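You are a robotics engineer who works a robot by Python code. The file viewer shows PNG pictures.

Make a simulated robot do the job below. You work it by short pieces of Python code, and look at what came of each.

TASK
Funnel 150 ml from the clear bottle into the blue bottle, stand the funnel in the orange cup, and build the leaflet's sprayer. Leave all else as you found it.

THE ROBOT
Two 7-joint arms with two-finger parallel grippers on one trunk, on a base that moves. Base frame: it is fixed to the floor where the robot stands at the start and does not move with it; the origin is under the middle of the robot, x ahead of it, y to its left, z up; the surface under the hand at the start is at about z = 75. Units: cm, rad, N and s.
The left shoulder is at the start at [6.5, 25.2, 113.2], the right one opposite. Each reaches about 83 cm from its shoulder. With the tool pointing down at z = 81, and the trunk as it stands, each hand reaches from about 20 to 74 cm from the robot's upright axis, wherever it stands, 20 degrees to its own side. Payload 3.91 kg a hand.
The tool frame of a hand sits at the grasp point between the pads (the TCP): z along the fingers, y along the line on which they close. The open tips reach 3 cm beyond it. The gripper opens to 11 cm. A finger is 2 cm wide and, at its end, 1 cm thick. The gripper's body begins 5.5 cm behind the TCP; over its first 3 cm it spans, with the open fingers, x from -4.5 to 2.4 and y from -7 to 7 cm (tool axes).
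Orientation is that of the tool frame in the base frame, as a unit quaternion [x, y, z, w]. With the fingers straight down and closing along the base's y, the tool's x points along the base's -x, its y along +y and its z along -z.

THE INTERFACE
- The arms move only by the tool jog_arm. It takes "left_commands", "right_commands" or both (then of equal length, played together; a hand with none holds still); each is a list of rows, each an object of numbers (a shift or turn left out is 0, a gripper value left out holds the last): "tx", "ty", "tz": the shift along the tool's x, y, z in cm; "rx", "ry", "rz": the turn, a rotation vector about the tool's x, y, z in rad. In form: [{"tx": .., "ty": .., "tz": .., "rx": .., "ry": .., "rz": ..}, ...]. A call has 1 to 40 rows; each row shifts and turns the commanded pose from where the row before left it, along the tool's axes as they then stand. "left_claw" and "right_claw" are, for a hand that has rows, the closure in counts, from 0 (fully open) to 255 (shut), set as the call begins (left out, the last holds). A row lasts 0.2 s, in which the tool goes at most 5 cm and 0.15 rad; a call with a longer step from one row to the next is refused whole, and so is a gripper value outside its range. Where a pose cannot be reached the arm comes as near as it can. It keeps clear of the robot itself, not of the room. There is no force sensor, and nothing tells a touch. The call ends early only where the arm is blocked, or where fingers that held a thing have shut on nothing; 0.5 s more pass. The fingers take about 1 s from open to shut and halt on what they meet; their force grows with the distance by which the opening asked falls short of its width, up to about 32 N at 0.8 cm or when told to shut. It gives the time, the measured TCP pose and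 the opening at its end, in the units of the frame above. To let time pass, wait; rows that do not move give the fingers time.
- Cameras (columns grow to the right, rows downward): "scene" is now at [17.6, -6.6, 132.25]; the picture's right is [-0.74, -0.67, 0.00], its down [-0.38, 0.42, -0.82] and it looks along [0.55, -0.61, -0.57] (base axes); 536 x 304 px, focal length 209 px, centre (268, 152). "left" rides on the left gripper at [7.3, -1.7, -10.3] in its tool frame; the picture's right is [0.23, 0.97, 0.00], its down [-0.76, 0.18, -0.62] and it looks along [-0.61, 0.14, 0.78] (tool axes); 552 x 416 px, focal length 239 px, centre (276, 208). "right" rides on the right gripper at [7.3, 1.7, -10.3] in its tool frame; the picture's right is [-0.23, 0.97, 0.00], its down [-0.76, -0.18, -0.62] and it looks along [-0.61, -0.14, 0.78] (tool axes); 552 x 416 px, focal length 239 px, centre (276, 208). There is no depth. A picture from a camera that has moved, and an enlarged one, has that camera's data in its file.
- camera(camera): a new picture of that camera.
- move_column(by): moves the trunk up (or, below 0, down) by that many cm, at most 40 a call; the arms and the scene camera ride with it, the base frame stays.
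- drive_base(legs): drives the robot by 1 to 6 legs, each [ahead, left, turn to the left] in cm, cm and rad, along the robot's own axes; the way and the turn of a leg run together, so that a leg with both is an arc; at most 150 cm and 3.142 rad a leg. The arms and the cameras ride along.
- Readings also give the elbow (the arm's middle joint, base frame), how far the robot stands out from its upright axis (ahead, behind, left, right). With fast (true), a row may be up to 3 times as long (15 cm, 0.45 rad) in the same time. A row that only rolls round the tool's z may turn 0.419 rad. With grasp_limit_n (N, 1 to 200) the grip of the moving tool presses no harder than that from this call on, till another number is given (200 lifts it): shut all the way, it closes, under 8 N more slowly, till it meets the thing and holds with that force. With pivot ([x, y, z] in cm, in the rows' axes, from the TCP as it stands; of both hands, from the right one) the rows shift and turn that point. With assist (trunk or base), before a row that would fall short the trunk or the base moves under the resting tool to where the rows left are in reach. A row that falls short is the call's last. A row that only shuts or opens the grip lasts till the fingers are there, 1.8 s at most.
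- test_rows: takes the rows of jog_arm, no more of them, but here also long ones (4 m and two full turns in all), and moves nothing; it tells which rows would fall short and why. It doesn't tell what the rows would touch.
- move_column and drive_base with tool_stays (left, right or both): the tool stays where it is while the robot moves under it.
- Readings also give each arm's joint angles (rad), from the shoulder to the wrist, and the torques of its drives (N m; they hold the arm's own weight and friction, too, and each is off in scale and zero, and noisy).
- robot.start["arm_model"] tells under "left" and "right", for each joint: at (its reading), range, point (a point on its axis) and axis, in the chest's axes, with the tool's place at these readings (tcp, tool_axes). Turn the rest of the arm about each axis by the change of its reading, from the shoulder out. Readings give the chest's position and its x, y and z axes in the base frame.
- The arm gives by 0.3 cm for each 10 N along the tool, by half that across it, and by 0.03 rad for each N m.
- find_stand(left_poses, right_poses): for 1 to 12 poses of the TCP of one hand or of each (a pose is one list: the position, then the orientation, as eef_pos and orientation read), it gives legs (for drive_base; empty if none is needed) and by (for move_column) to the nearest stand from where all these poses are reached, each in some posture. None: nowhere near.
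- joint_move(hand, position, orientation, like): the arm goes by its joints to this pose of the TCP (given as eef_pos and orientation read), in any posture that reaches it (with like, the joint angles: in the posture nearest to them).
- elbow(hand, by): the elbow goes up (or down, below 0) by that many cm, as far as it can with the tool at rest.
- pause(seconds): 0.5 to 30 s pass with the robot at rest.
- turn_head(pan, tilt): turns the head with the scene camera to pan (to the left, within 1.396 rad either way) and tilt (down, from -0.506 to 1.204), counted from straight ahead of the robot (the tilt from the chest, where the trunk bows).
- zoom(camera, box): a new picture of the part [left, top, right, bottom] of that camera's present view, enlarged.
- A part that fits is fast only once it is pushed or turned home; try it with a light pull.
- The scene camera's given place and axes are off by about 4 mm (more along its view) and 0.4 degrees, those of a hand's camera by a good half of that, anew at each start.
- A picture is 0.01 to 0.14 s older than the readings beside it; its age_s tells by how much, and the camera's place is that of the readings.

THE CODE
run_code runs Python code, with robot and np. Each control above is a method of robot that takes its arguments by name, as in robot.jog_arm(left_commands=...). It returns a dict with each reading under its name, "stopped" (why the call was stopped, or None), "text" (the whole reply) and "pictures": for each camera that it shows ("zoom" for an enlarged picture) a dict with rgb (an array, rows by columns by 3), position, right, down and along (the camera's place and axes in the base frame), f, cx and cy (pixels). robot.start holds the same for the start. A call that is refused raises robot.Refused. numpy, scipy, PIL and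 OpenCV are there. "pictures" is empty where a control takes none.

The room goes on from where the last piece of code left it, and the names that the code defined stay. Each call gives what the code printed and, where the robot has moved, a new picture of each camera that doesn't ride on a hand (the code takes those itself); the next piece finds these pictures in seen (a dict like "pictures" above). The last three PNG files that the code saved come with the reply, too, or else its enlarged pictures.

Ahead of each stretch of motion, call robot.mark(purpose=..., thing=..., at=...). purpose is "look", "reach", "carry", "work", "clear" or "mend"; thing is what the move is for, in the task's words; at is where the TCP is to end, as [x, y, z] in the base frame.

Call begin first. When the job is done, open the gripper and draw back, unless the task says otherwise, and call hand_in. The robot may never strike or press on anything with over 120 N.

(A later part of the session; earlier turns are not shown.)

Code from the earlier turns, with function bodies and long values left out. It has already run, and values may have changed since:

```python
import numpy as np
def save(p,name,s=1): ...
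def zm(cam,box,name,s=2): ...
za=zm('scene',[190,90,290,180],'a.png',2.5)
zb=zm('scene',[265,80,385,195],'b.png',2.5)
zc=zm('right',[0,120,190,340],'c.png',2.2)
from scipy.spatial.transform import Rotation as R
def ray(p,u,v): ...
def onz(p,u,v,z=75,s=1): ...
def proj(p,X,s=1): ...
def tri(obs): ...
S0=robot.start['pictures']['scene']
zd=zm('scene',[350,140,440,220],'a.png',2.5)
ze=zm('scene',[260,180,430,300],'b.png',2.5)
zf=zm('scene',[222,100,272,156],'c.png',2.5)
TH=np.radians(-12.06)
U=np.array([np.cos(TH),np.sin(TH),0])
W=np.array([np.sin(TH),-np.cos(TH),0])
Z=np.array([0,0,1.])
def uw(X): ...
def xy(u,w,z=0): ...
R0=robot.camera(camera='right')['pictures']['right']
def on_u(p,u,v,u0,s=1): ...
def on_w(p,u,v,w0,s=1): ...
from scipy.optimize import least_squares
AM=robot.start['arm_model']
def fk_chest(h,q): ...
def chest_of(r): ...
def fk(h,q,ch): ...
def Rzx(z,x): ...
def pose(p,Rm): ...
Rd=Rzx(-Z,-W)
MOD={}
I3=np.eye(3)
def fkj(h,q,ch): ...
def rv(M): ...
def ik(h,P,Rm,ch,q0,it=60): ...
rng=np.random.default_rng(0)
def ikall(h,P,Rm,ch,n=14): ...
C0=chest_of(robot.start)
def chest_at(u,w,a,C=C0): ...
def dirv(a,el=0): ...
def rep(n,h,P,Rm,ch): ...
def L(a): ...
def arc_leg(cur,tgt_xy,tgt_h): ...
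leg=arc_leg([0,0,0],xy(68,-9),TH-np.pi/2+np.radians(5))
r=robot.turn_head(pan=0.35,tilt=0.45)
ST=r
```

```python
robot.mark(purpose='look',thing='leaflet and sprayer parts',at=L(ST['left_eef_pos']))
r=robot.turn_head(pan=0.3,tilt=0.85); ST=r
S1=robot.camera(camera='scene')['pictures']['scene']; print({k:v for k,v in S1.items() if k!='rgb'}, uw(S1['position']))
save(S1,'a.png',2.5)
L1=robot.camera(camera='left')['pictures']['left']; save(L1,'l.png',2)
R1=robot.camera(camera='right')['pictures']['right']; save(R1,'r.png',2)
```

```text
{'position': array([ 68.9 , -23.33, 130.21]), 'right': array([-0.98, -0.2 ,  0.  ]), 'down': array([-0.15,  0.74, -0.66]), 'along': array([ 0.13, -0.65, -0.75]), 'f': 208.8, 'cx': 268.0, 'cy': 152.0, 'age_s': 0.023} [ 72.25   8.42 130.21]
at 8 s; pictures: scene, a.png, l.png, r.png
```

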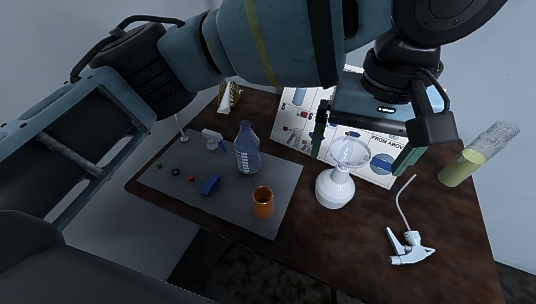

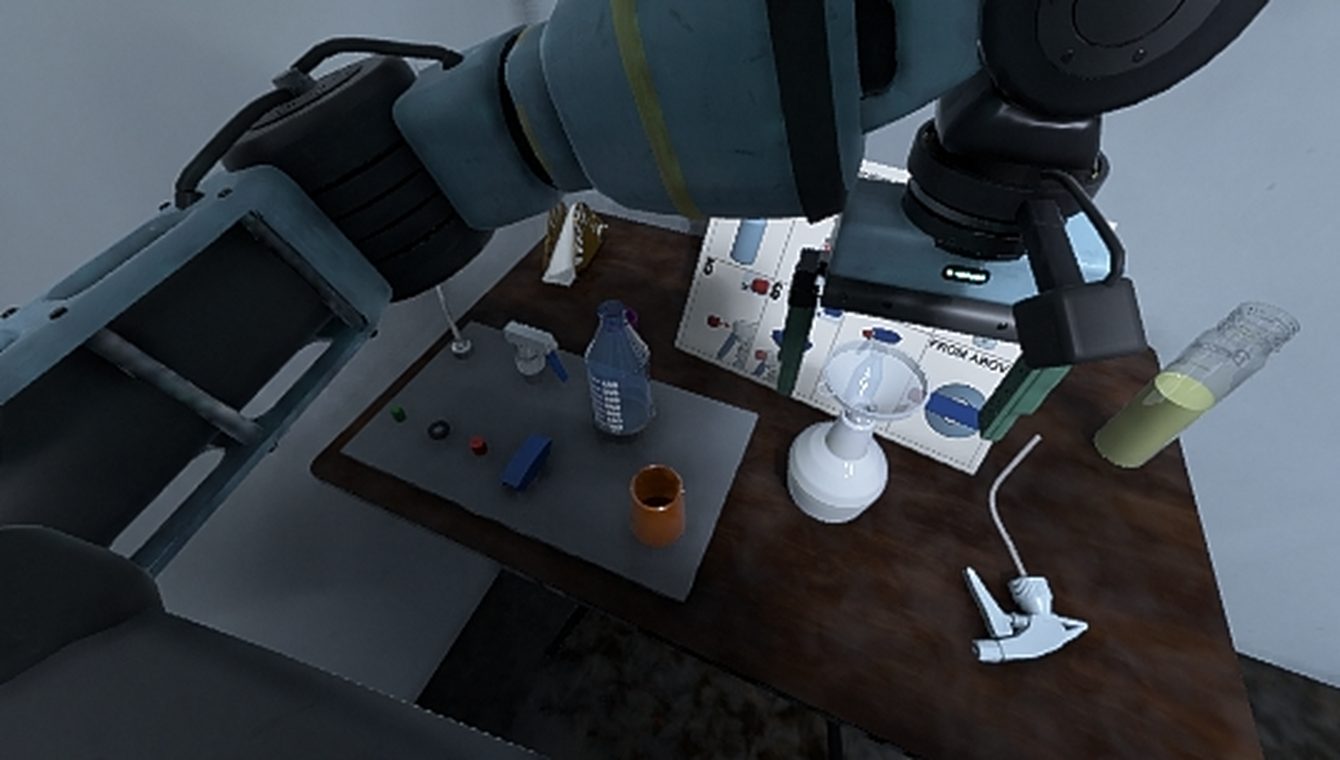

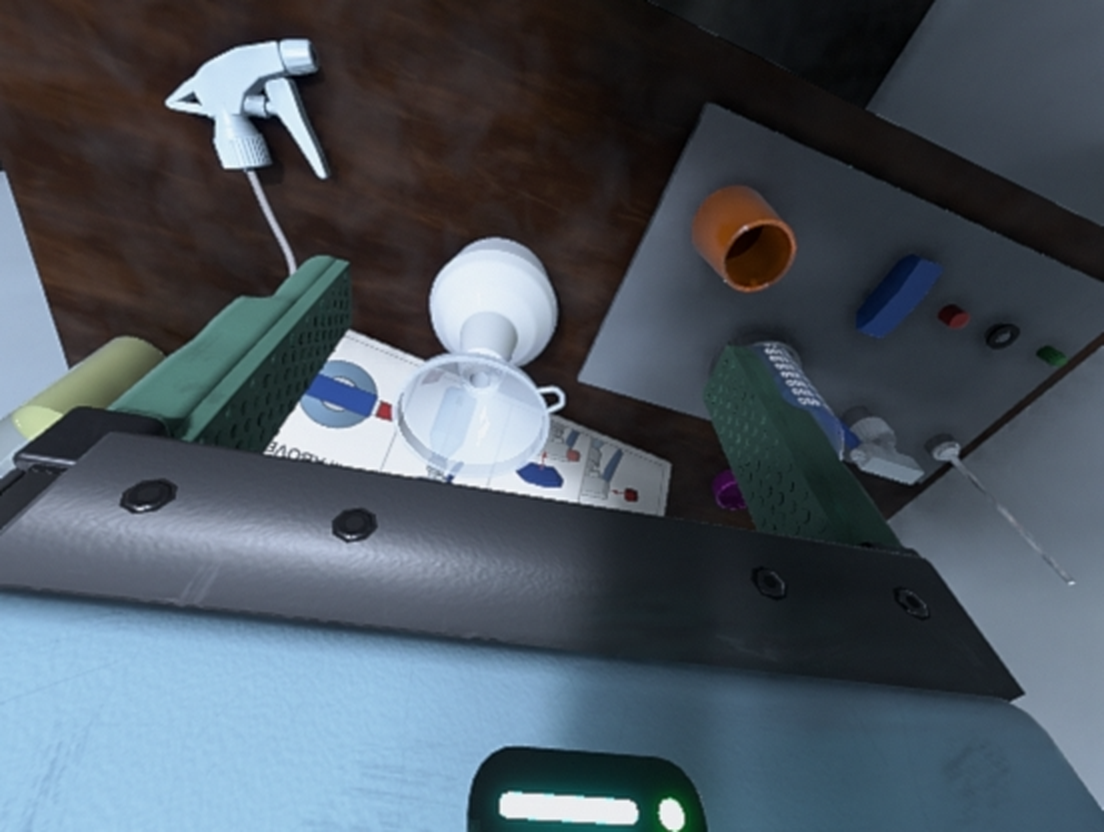

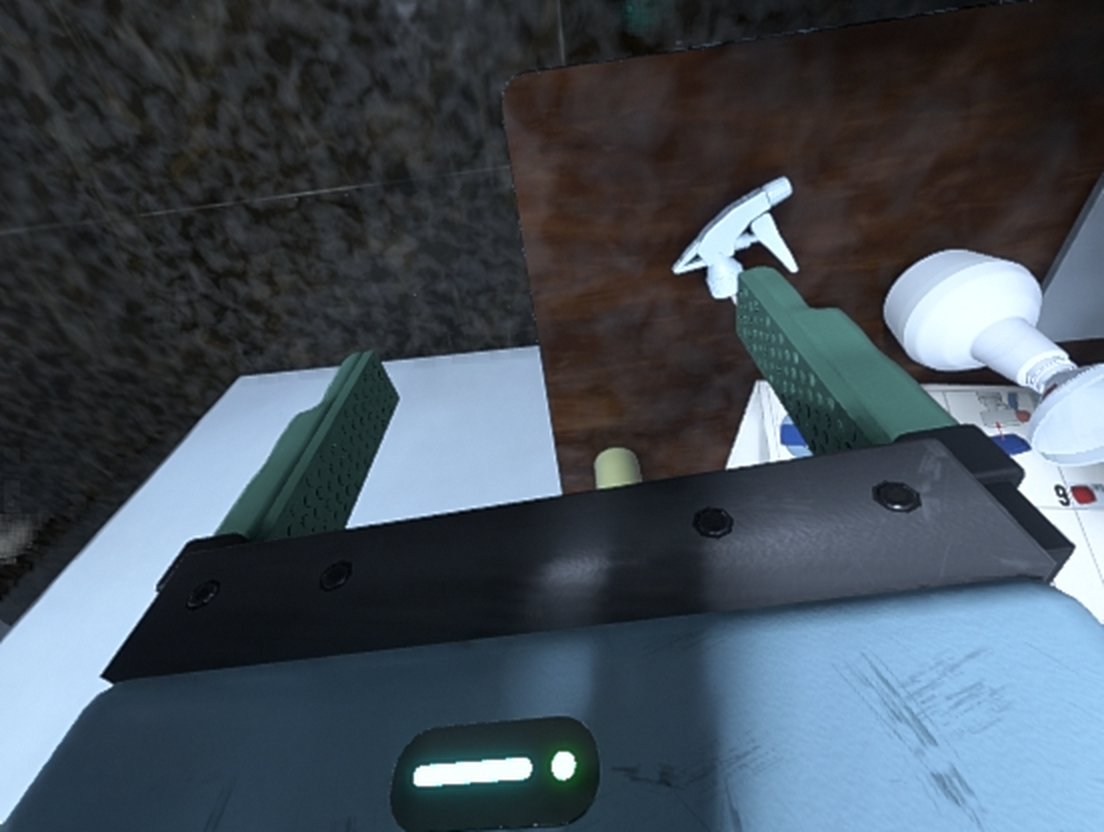

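```python
PIC={}
def zc_(cam,cx,cy,mag,key,s=2.2,show=True):
    w,h=(536,304) if cam=='scene' else (552,416)
    bw,bh=w/mag,h/mag; l=min(max(cx-bw/2,0),w-bw); t=min(max(cy-bh/2,0),h-bh)
    p=robot.zoom(camera=cam,box=[l,t,l+bw,t+bh])['pictures']['zoom']; PIC[key]=p
    if show: save(p,key+'.png',s)
    return p
def cam(c): return robot.camera(camera=c)['pictures'][c]
def zat(c,X,mag,key,s=2.2,show=True,n=1):
    p=cam(c); u,v=proj(p,X); p=zc_(c,u,v,mag,key,s,False)
    if n>1:
        acc=p['rgb'].astype(float)
        for i in range(n-1): acc+=zc_(c,u,v,mag,key,s,False)['rgb']
        p=dict(p); p['rgb']=(acc/n).round().astype('uint8'); PIC[key]=p
    p['cam']=c
    if show: save(p,key+'.png',s)
    return p
zat('scene',xy(112,33,76),6,'s1a',2.5,n=3)
zat('scene',xy(114,46,80),6,'s1b',2.5,n=3)
zat('scene',xy(95,44.5,85),4.6,'s1c',2.5,n=3)
```

```text
at 8 s; pictures: s1a.png, s1b.png, s1c.png
```

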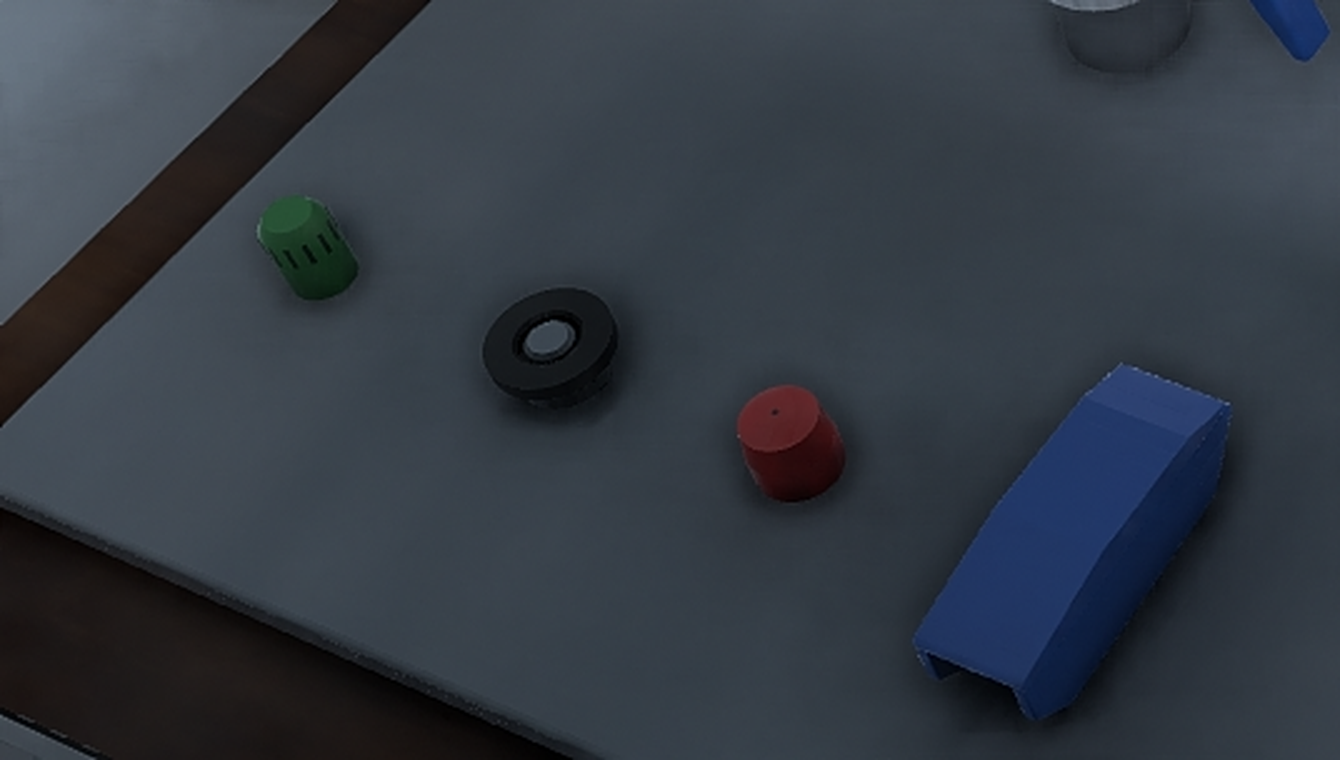

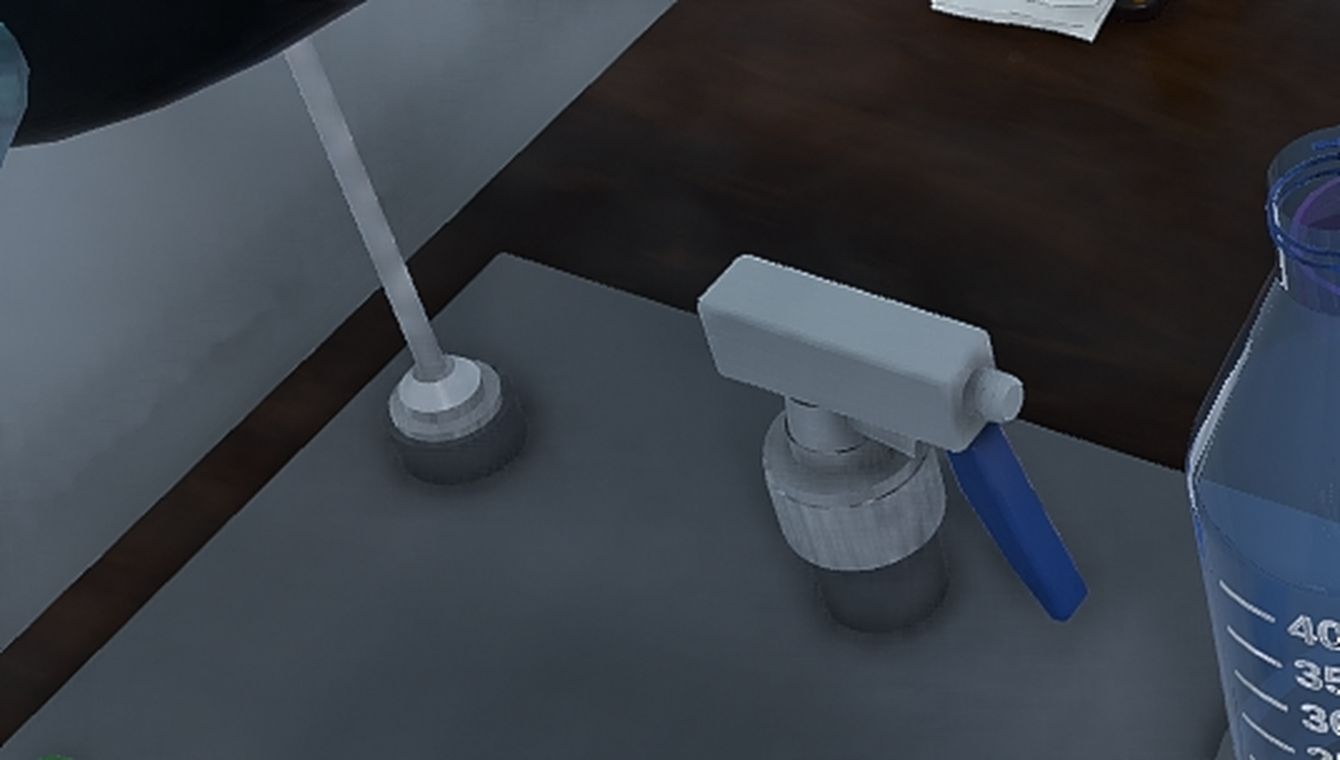

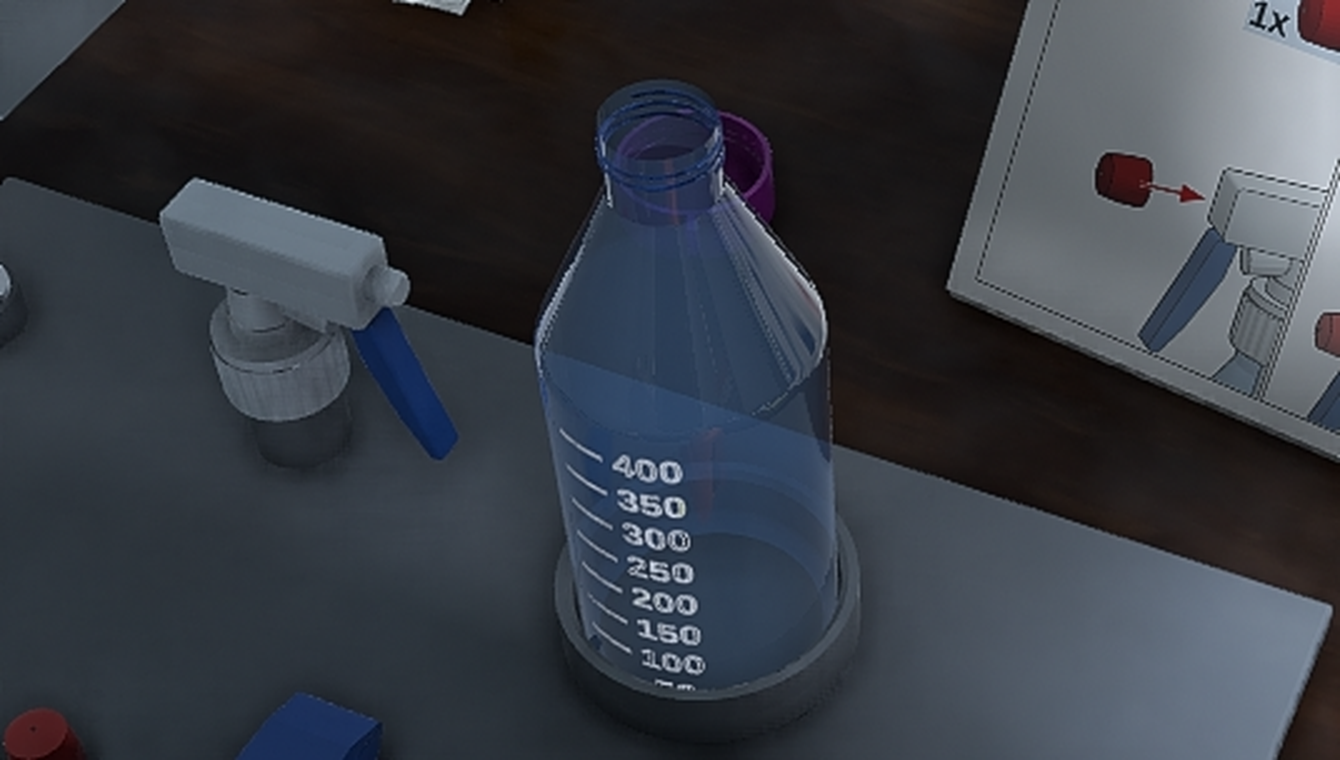

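```python
zat('scene',xy(68,45,93),5,'s1d',2.5,n=3)
zat('left',xy(68,45,93),4,'l1a',2.2,n=3)
zc_('scene',300,122,5,'s1e',2.5)
```

```text
at 8 s; pictures: s1d.png, l1a.png, s1e.png
```

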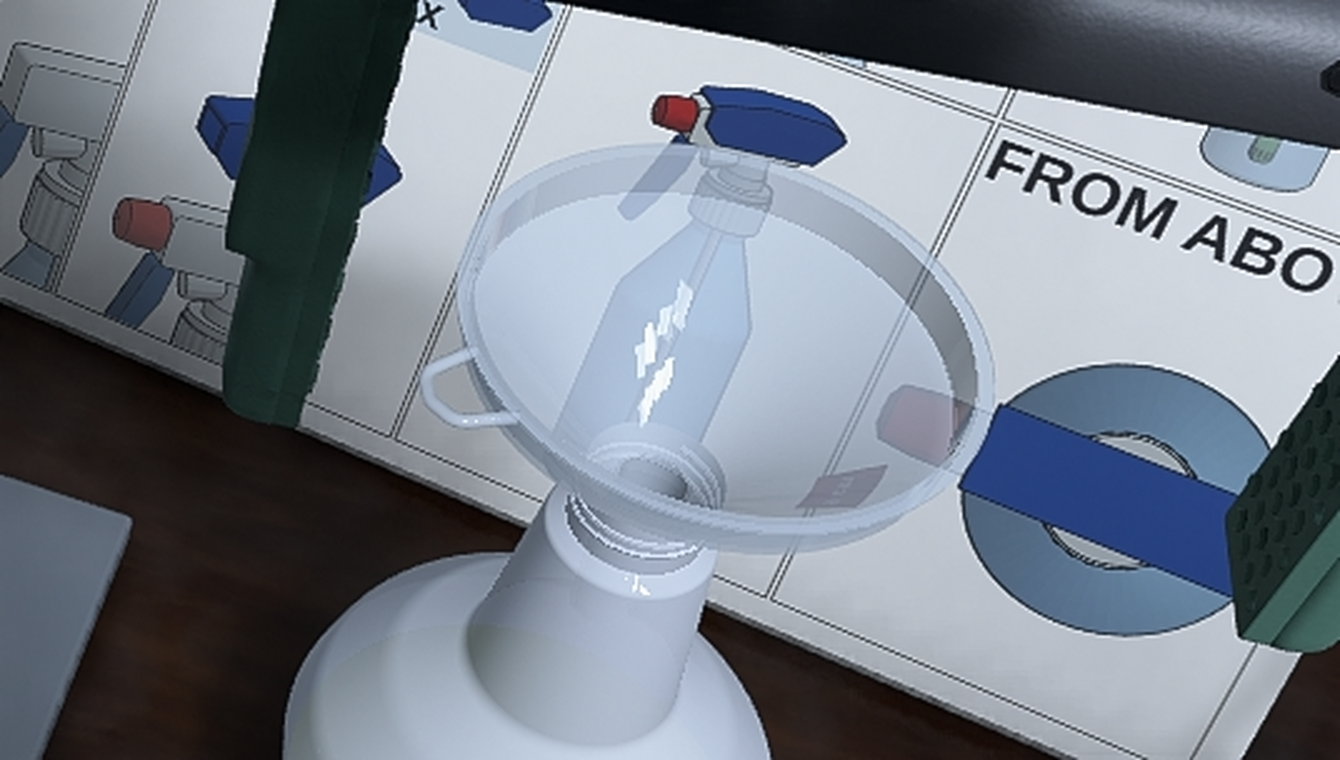

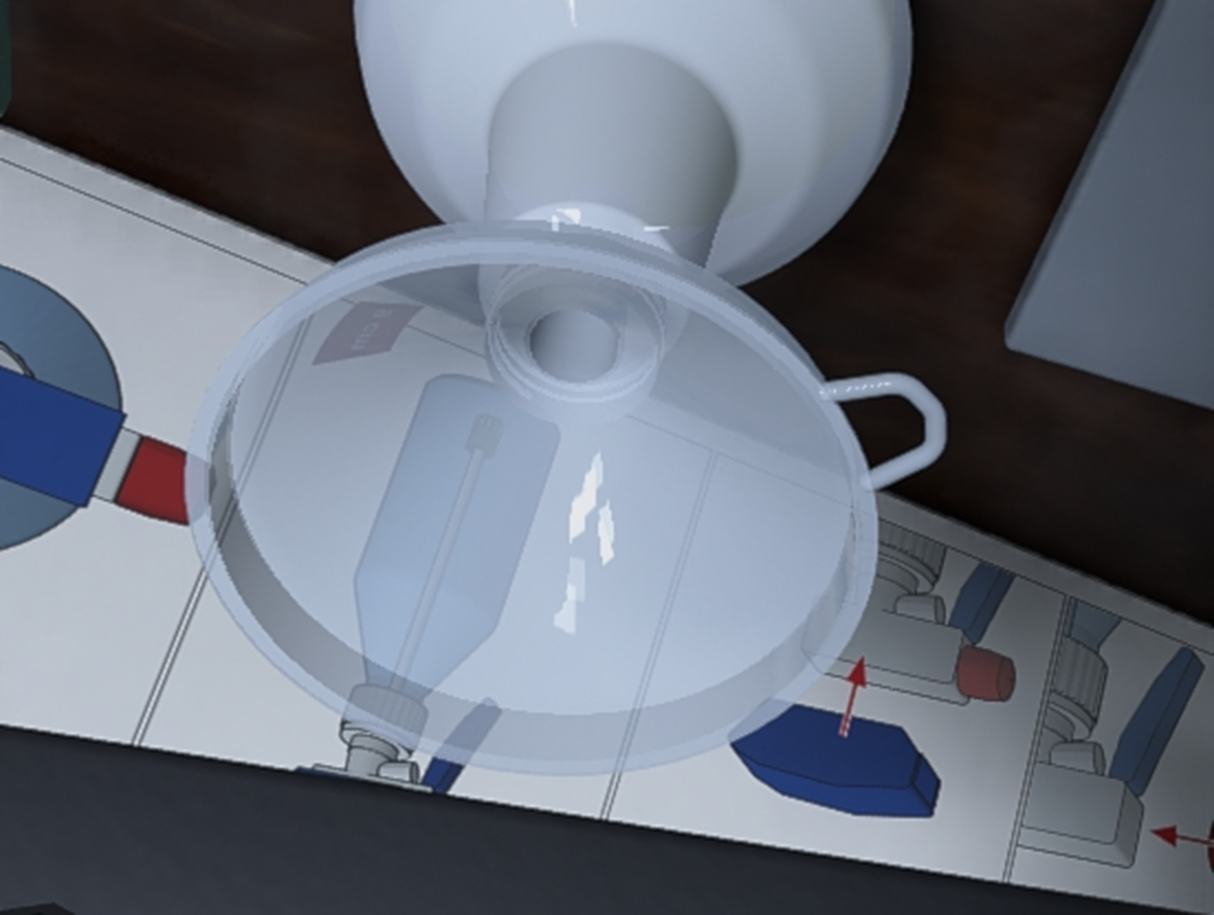

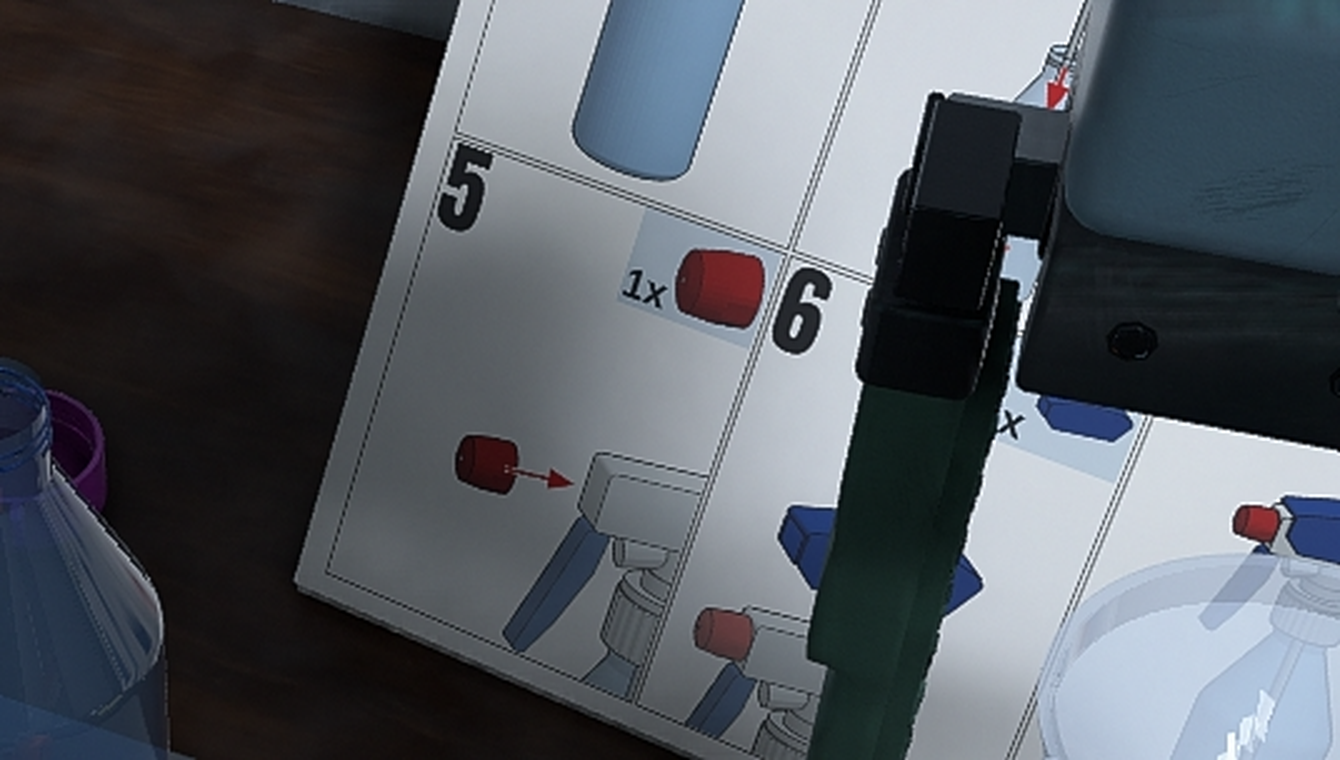

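```python
for k,p in dict(za=za,zb=zb,zd=zd,ze=ze,zf=zf,S0=S0,S1=S1).items(): p['cam']='scene'; PIC[k]=p
PIC['s1e']['cam']='scene'
zc['cam']='right'; PIC['zc']=zc; R1['cam']='right'; PIC['R1']=R1; L1['cam']='left'; PIC['L1']=L1; R0['cam']='right'; PIC['R0']=R0
zat('left',xy(112,33,76),4.2,'l1b',2.2,n=3)
zat('left',xy(116,46,86),4,'l1c',2.2,n=3)
zat('right',xy(68,47,86),3.5,'r1a',2.2,n=3)
```

```text
at 8 s; pictures: l1b.png, l1c.png, r1a.png
```

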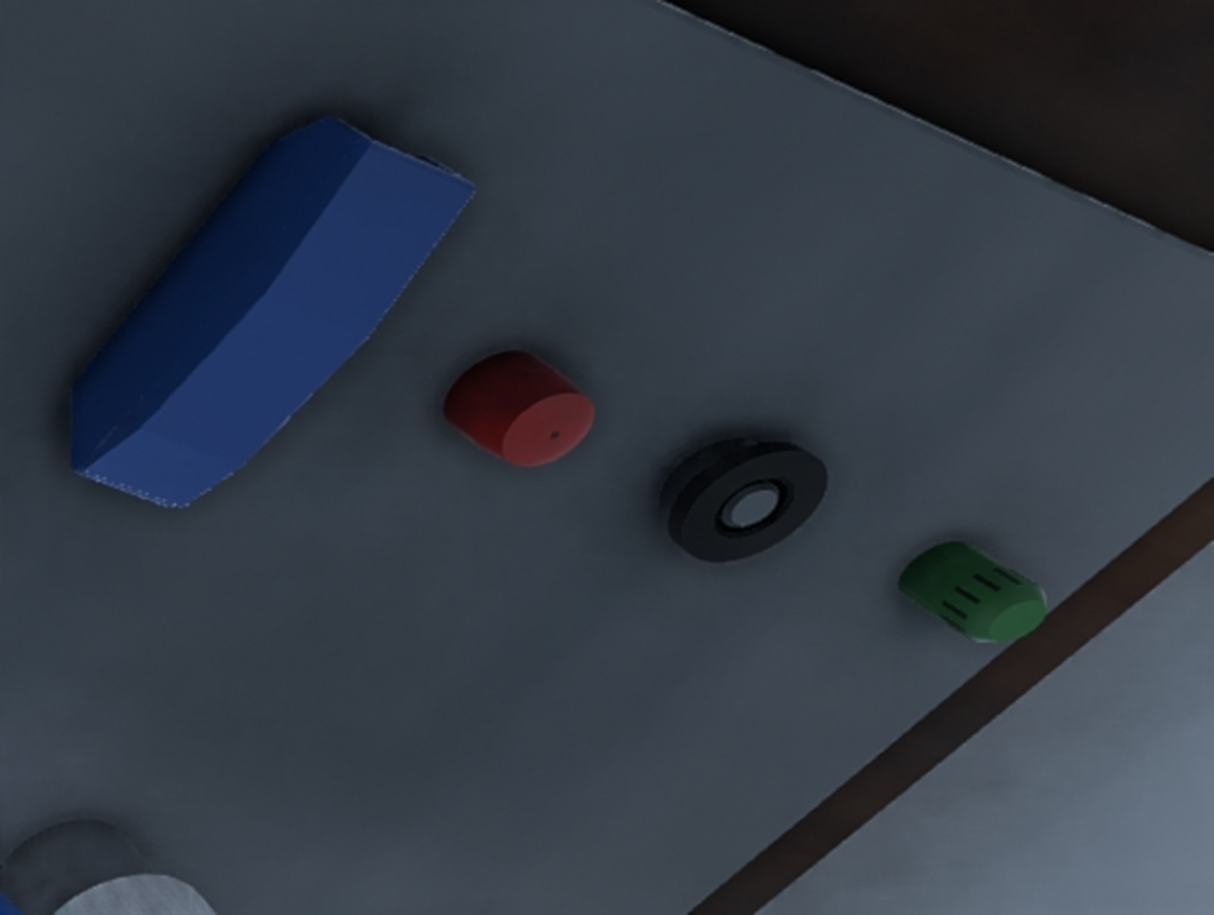

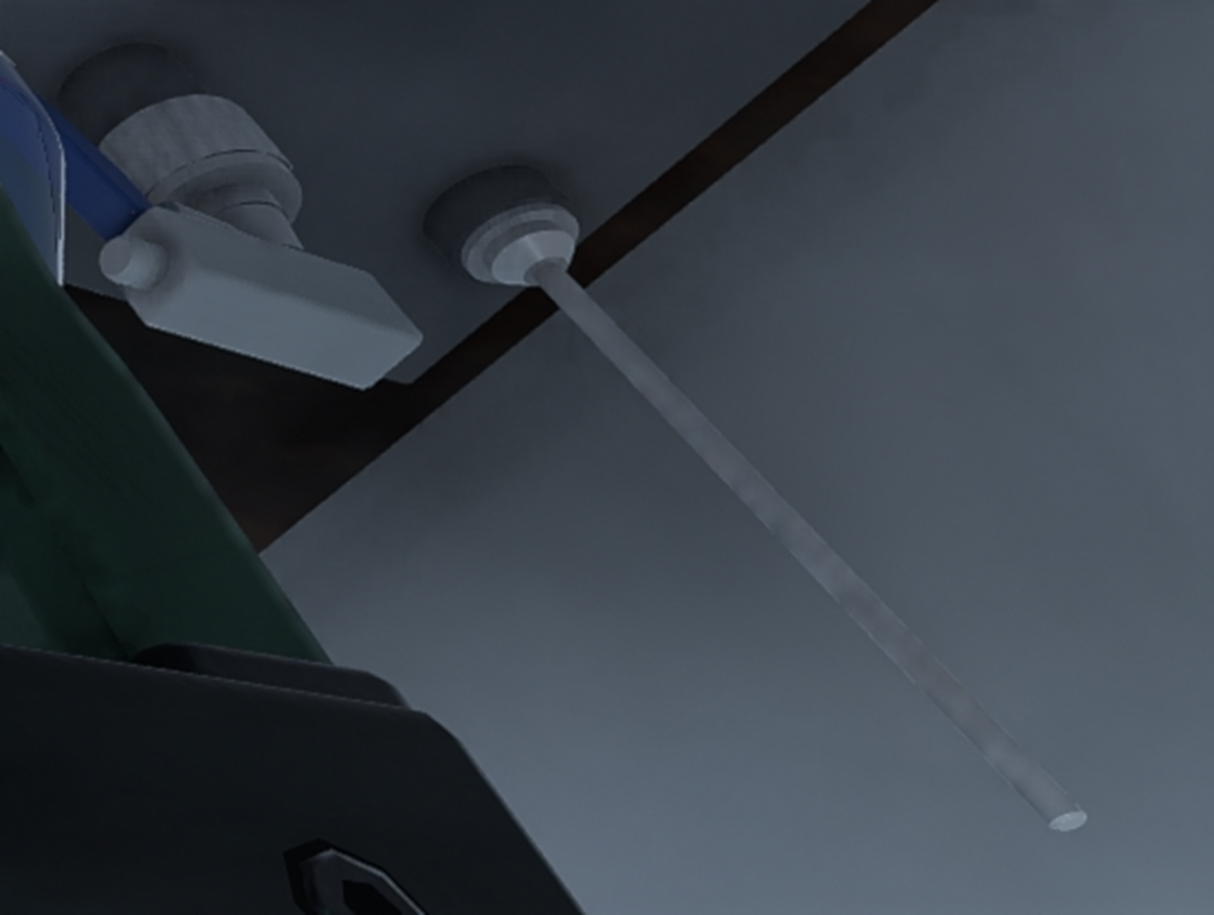

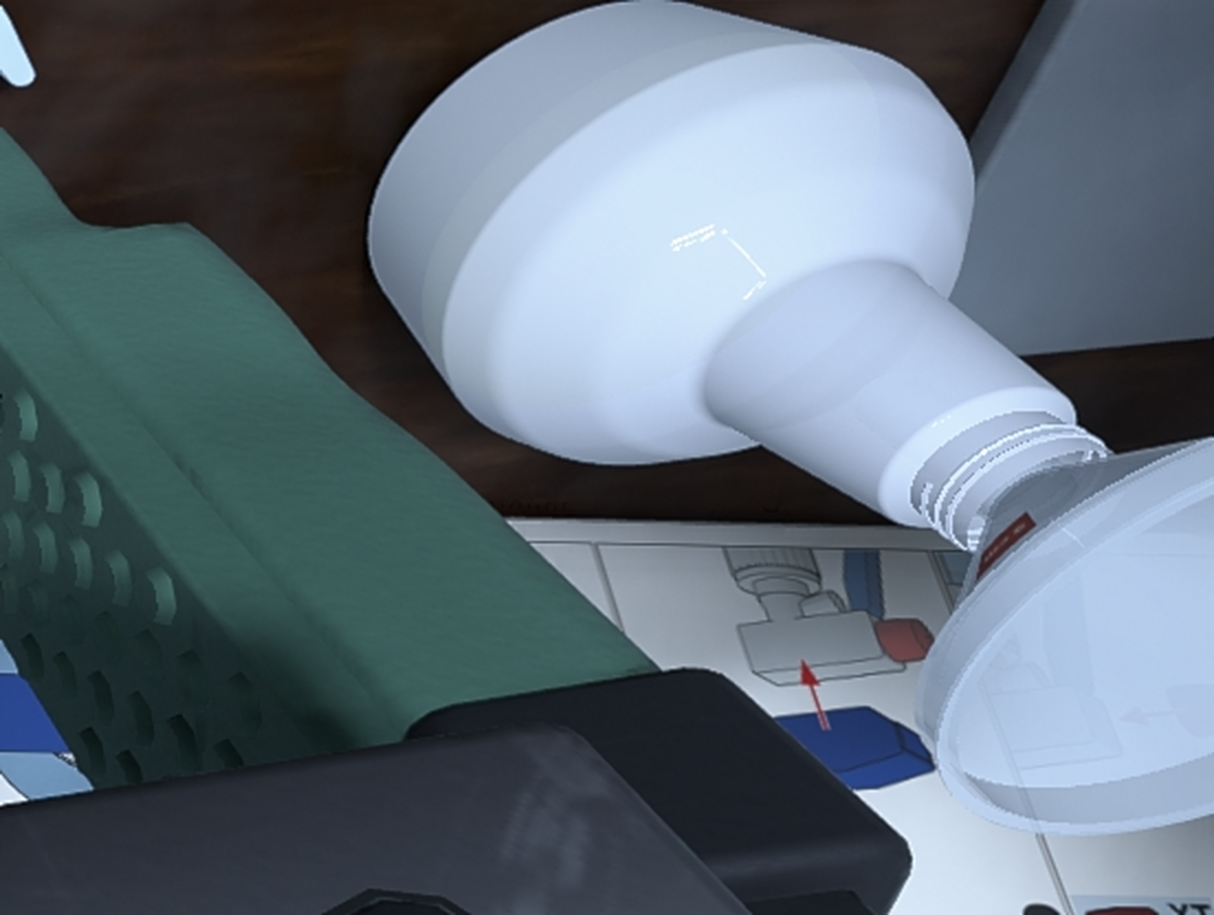

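```python
OBS=[]
def ob(key,s,**kw):
    for n,(u,v) in kw.items():
        OBS[:]=[o for o in OBS if not(o[0]==n and o[1]==key)]
        OBS.append((n,key,u/s,v/s))
ob('s1a',2.5,noz=(774.5,412),peg=(547,338),strn=(288,215),shFL=(915,641),shFR=(1012,686),shBL=(1121,364),shBR=(1230,403),shmL=(1083,398),shmR=(1190,437))
ob('l1b',2.2,noz=(555,435),peg=(755,506),strn=(1017,620),shFL=(476,185),shFR=(372,141),shBL=(182,508),shBR=(73,469),shmL=(246,464))
ob('zf',2.5,noz=(202,525),peg=(140,474),strn=(73,389),shFL=(176,621),shFR=(196,649),shBL=(364,561),shBR=(395,593))
ob('za',2.5,tubetip=(510.5,43),matFL=(240,367),matFR=(566,755))
ob('l1c',2.2,tubetip=(1068,821),matBL=(408,384),tubebase=(547,272),spig=(118,259))
ob('s1b',2.5,matBL=(502,252),tubebase=(432,368),spig=(1009,401))
ob('zf',2.5,tubebase=(366,299))
ob('s1d',2.5,matBR=(131,517),lf1=(394,438),lf2=(50,291),blA=(1000,405),blB=(961,485))
ob('s1c',2.5,matBR=(1331,605),matBL=(8,178),noz=(32,728),arr5=(1206,199),lfc=(975,279))
ob('l1a',2.2,matBR=(1007,345),lf1=(714,453),arr5=(1151,831),arr6=(863,656),blA=(126,414),blB=(86,506),lf2=(1068,596))
ob('s1e',2.5,arr5=(574,484),lf2=(637,705),lfc=(326,573))
ob('r1a',2.2,lf1=(596,544),arr6=(804,659),lf2=(932,551),arr5=(1120,719))
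ob('zb',2.5,blA=(647,541),blB=(634,577),matFR=(25,664))
ob('zc',2.2,blA=(591,284),blB=(637,264))
ob('S1',2.5,matFL=(342,453),matFR=(684,600))
ob('L1',2,matFR=(706,103))
CAL={c:np.zeros(6) for c in ['scene','left','right']}
def cframe(p): return R.from_matrix(np.array([p['right'],p['down'],p['along']]).T).as_matrix()
def corr(p,cal=None,c=None):
    c=c or p['cam']; d=CAL[c] if cal is None else cal
    F=cframe(p); F2=F@R.from_rotvec(d[3:]).as_matrix()
    return dict(p,position=np.array(p['position'])+F@d[:3],right=F2[:,0],down=F2[:,1],along=F2[:,2])
def C(key): return corr(PIC[key])
PT={}
def vid(p): return (p['cam'],)+tuple(np.round(p['position'],2))
def BA(verbose=True):
    from collections import defaultdict
    g=defaultdict(list)
    for o in OBS: g[o[0]].append(o)
    names=[n for n in g if len({vid(PIC[o[1]]) for o in g[n]})>1]
    obs=[o for o in OBS if o[0] in names]
    views=sorted({vid(PIC[o[1]]) for o in obs}); cams=['scene','left','right']
    X0=np.array([tri([(C(o[1]),o[2],o[3],1) for o in g[n]])[0] for n in names])
    F=np.array([cframe(PIC[o[1]]) for o in obs]); P=np.array([PIC[o[1]]['position'] for o in obs])
    f=np.array([PIC[o[1]]['f'] for o in obs]); c0=np.array([[PIC[o[1]]['cx'],PIC[o[1]]['cy']] for o in obs]); uv=np.array([o[2:4] for o in obs])
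    ni=np.array([names.index(o[0]) for o in obs]); vi=np.array([views.index(vid(PIC[o[1]])) for o in obs]); ci=np.array([cams.index(PIC[o[1]]['cam']) for o in obs])
    sc=np.array([[.25,.25,.45,.004,.004,.004],[.14,.14,.25,.0024,.0024,.0024],[.14,.14,.25,.0024,.0024,.0024]]); sv=np.array([.025]*3+[.0009]*3)
    nv=len(views)
    def px(x):
        cal=x[:18].reshape(3,6)*sc; vv=x[18:18+6*nv].reshape(-1,6)*sv; X=X0+x[18+6*nv:].reshape(-1,3)
        d=cal[ci]+vv[vi]; l=np.einsum('nji,nj->ni',F,X[ni]-P)-d[:,:3]; l=R.from_rotvec(-d[:,3:]).apply(l)
        return c0+f[:,None]*l[:,:2]/l[:,2:]-uv
    def res(x):
        e=px(x).ravel()/0.8; e=np.sign(e)*np.sqrt(2*4*(np.sqrt(1+e*e/4)-1))
        return np.r_[e,x[:18+6*nv]]
    s=least_squares(res,np.zeros(18+6*nv+3*len(names)),method='lm',max_nfev=20000); x=s.x
    cov=np.linalg.inv(s.jac.T@s.jac); sd=np.sqrt(np.diag(cov))
    for i,c in enumerate(cams):
        CAL[c]=x[6*i:6*i+6]*sc[i]; print(c,CAL[c][:3],np.degrees(CAL[c][3:]),'sd',(sd[6*i:6*i+6]*sc[i])[:3],np.degrees((sd[6*i:6*i+6]*sc[i])[3:]))
    e=np.linalg.norm(px(x),axis=1)
    for i,n in enumerate(names):
        k=18+6*nv+3*i; PT[n]=X0[i]+x[k:k+3]
        if verbose is True or (verbose and n in verbose): print(n,uw(PT[n]),'sd',sd[k:k+3],'res',e[ni==i].round(1))
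    print('view rms',np.sqrt(np.mean(x[18:18+6*nv]**2)).round(2),'px rms',np.sqrt(np.mean(e**2)).round(2))
BA()
def fitcircle(obs,X0,r0,tilt=False,fix=None):
    def un(x):
        n=np.array([x[4],x[5],1.]) if tilt else Z.copy(); return n/np.linalg.norm(n)
    def res(x):
        n=un(x); out=[]
        for key,s,pts in obs:
            p=C(key)
            for u,v in pts:
                o,d=ray(p,u/s,v/s); Y=o+d*((x[:3]-o)@n)/(d@n); out.append(np.linalg.norm(Y-x[:3])-x[3])
        for i,val in (fix or {}).items(): out.append((x[i]-val)*30)
        return out
    s=least_squares(res,np.r_[X0,r0,[0,0] if tilt else []]); print('circle',uw(s.x[:3]),'r',s.x[3].round(3),'n',uw(un(s.x)).round(3),'rms',np.sqrt(np.mean(s.fun**2)).round(3)); return s.x[:3],s.x[3],un(s.x)
fo=[('s1d',2.5,[(457,285),(480,213),(550,162),(660,143),(800,166),(900,228),(970,312),(995,395),(965,480),(810,535)]),('l1a',2.2,[(186,490),(215,390),(305,288),(879,530),(850,630),(750,728),(570,777),(400,746),(250,646),(820,375)]),('r1a',2.2,[(935,735),(960,795),(1040,832),(1130,832),(1205,812)]),('zf',2.5,[(987,475),(1030,420),(1160,387),(1290,415)])]
FUN=fitcircle(fo,xy(68,45,94),4,True)
```

```text
scene [ 0.27 -0.16 -0.15] [0.09 0.   0.1 ] sd [0.17 0.15 0.27] [0.12 0.11 0.13]
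left [0.19 0.01 0.1 ] [ 0.01  0.1  -0.05] sd [0.11 0.11 0.19] [0.11 0.11 0.11]
right [ 0.01 -0.06 -0.09] [0.05 0.04 0.06] sd [0.12 0.11 0.18] [0.12 0.11 0.1 ]
noz [108.05  32.66  78.1 ] sd [0.27 0.16 0.29] res [0.3 0.2 0.9 0.3]
peg [114.03  32.63  77.42] sd [0.32 0.17 0.31] res [0.3 0.2 0.7]
strn [120.56  32.66  78.28] sd [0.37 0.18 0.32] res [0.2 0.1 0.4]
shFL [102.13  29.24  78.4 ] sd [0.24 0.15 0.27] res [0.4 0.6 1.1]
shFR [99.97 29.25 78.16] sd [0.22 0.15 0.27] res [0.3 0.9 2.4]
shBL [102.26  36.43  78.11] sd [0.23 0.16 0.27] res [0.3 0.5 1. ]
shBR [99.72 36.5  77.99] sd [0.22 0.15 0.27] res [0.7 0.6 0.2]
shmL [102.07  35.02  78.85] sd [0.24 0.16 0.28] res [0.2 0.2]
tubetip [121.21  45.92  93.99] sd [1.81 1.13 0.87] res [0.3 0.1]
matFL [123.26  25.54  76.44] sd [0.76 0.37 0.57] res [0.1 0.2]
matFR [77.77 25.75 76.43] sd [0.18 0.16 0.26] res [1.3 1.9 0.8 0.5]
matBL [124.16  51.73  76.  ] sd [0.39 0.29 0.36] res [0.1 0.3 0.5]
tubebase [120.72  45.74  78.52] sd [0.36 0.24 0.33] res [0.4 0.3 1.3]
spig [103.67  45.68  84.18] sd [0.24 0.2  0.26] res [0.3 0.4]
matBR [77.95 51.43 76.39] sd [0.13 0.26 0.36] res [0.3 0.5 0.6]
lf1 [72.27 56.56 76.69] sd [0.12 0.22 0.28] res [0.3 0.2 0. ]
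lf2 [82.25 58.08 76.57] sd [0.14 0.25 0.3 ] res [1.5 0.3 1.3 0.4]
blA [59.52 58.46 81.81] sd [0.12 0.18 0.22] res [10.9 41.6  1.3  2.3]
blB [58.97 56.94 80.92] sd [0.13 0.17 0.22] res [ 6.6 39.8  2.9  2.4]
arr5 [85.5  61.23 80.99] sd [0.15 0.28 0.29] res [0.5 0.3 0.4 0.1]
arr6 [77.02 59.07 79.69] sd [0.13 0.26 0.29] res [0.3 0.4]
view rms 0.2 px rms 7.43
circle [67.43 44.72 95.28] r 4.658 n [ 0.02 -0.03  1.  ] rms 0.085
at 8 s; pictures: none, as the robot has not moved
```

```python
ob('l1a',2.2,blB=(126,414),blA=(86,506))
BA(['noz','matBR','matFR','matBL'])
FUN=fitcircle(fo,xy(68,45,94),4,True)
print('loop',uw(onz(C('l1a'),936,430,95,2.2)),uw(onz(C('s1d'),437,402,95,2.5)))
X,e=tri([(C('l1a'),574,346,2.2),(C('s1d'),652,483,2.5)]); print('throat',uw(X),e)
mo=[('s1c',2.5,[(597,122),(612,94),(657,80),(700,93),(719,122),(660,162),(620,152),(700,150)]),('zf',2.5,[(587,160),(600,147),(630,142),(660,146),(675,158),(632,175)])]
MOUTH=fitcircle(mo,xy(95,44,94),1.3)
zat('scene',xy(84.4,32.5,80),5,'s1f',2.5,n=2)
zat('left',xy(84.4,32.5,80),5,'l1d',2.2,n=2)
zat('scene',xy(35.5,66,86),3.6,'s1g',2.5,n=3)
```

```text
scene [ 0.26 -0.12 -0.07] [ 0.13 -0.    0.12] sd [0.17 0.15 0.26] [0.12 0.11 0.12]
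left [0.18 0.05 0.1 ] [ 0.02  0.12 -0.05] sd [0.11 0.11 0.19] [0.11 0.11 0.11]
right [ 0.02 -0.06 -0.05] [0.05 0.04 0.06] sd [0.12 0.11 0.17] [0.12 0.1  0.1 ]
noz [108.02  32.66  78.16] sd [0.27 0.16 0.28] res [0.2 0.2 0.9 0.3]
matFR [77.79 25.76 76.46] sd [0.18 0.16 0.26] res [1.3 1.9 0.9 0.5]
matBL [124.09  51.69  76.07] sd [0.39 0.28 0.36] res [0.  0.4 0.5]
matBR [77.99 51.51 76.29] sd [0.13 0.24 0.34] res [0.2 0.5 0.5]
view rms 0.22 px rms 0.75
circle [67.45 44.74 95.25] r 4.661 n [ 0.01 -0.03  1.  ] rms 0.082
loop [72.09 41.48 95.  ] [71.72 41.25 95.  ]
throat [67.43 44.68 90.87] [0.01, 0.01]
circle [93.9  44.09 94.82] r 1.374 n [0. 0. 1.] rms 0.06
at 8 s; pictures: s1f.png, l1d.png, s1g.png
```

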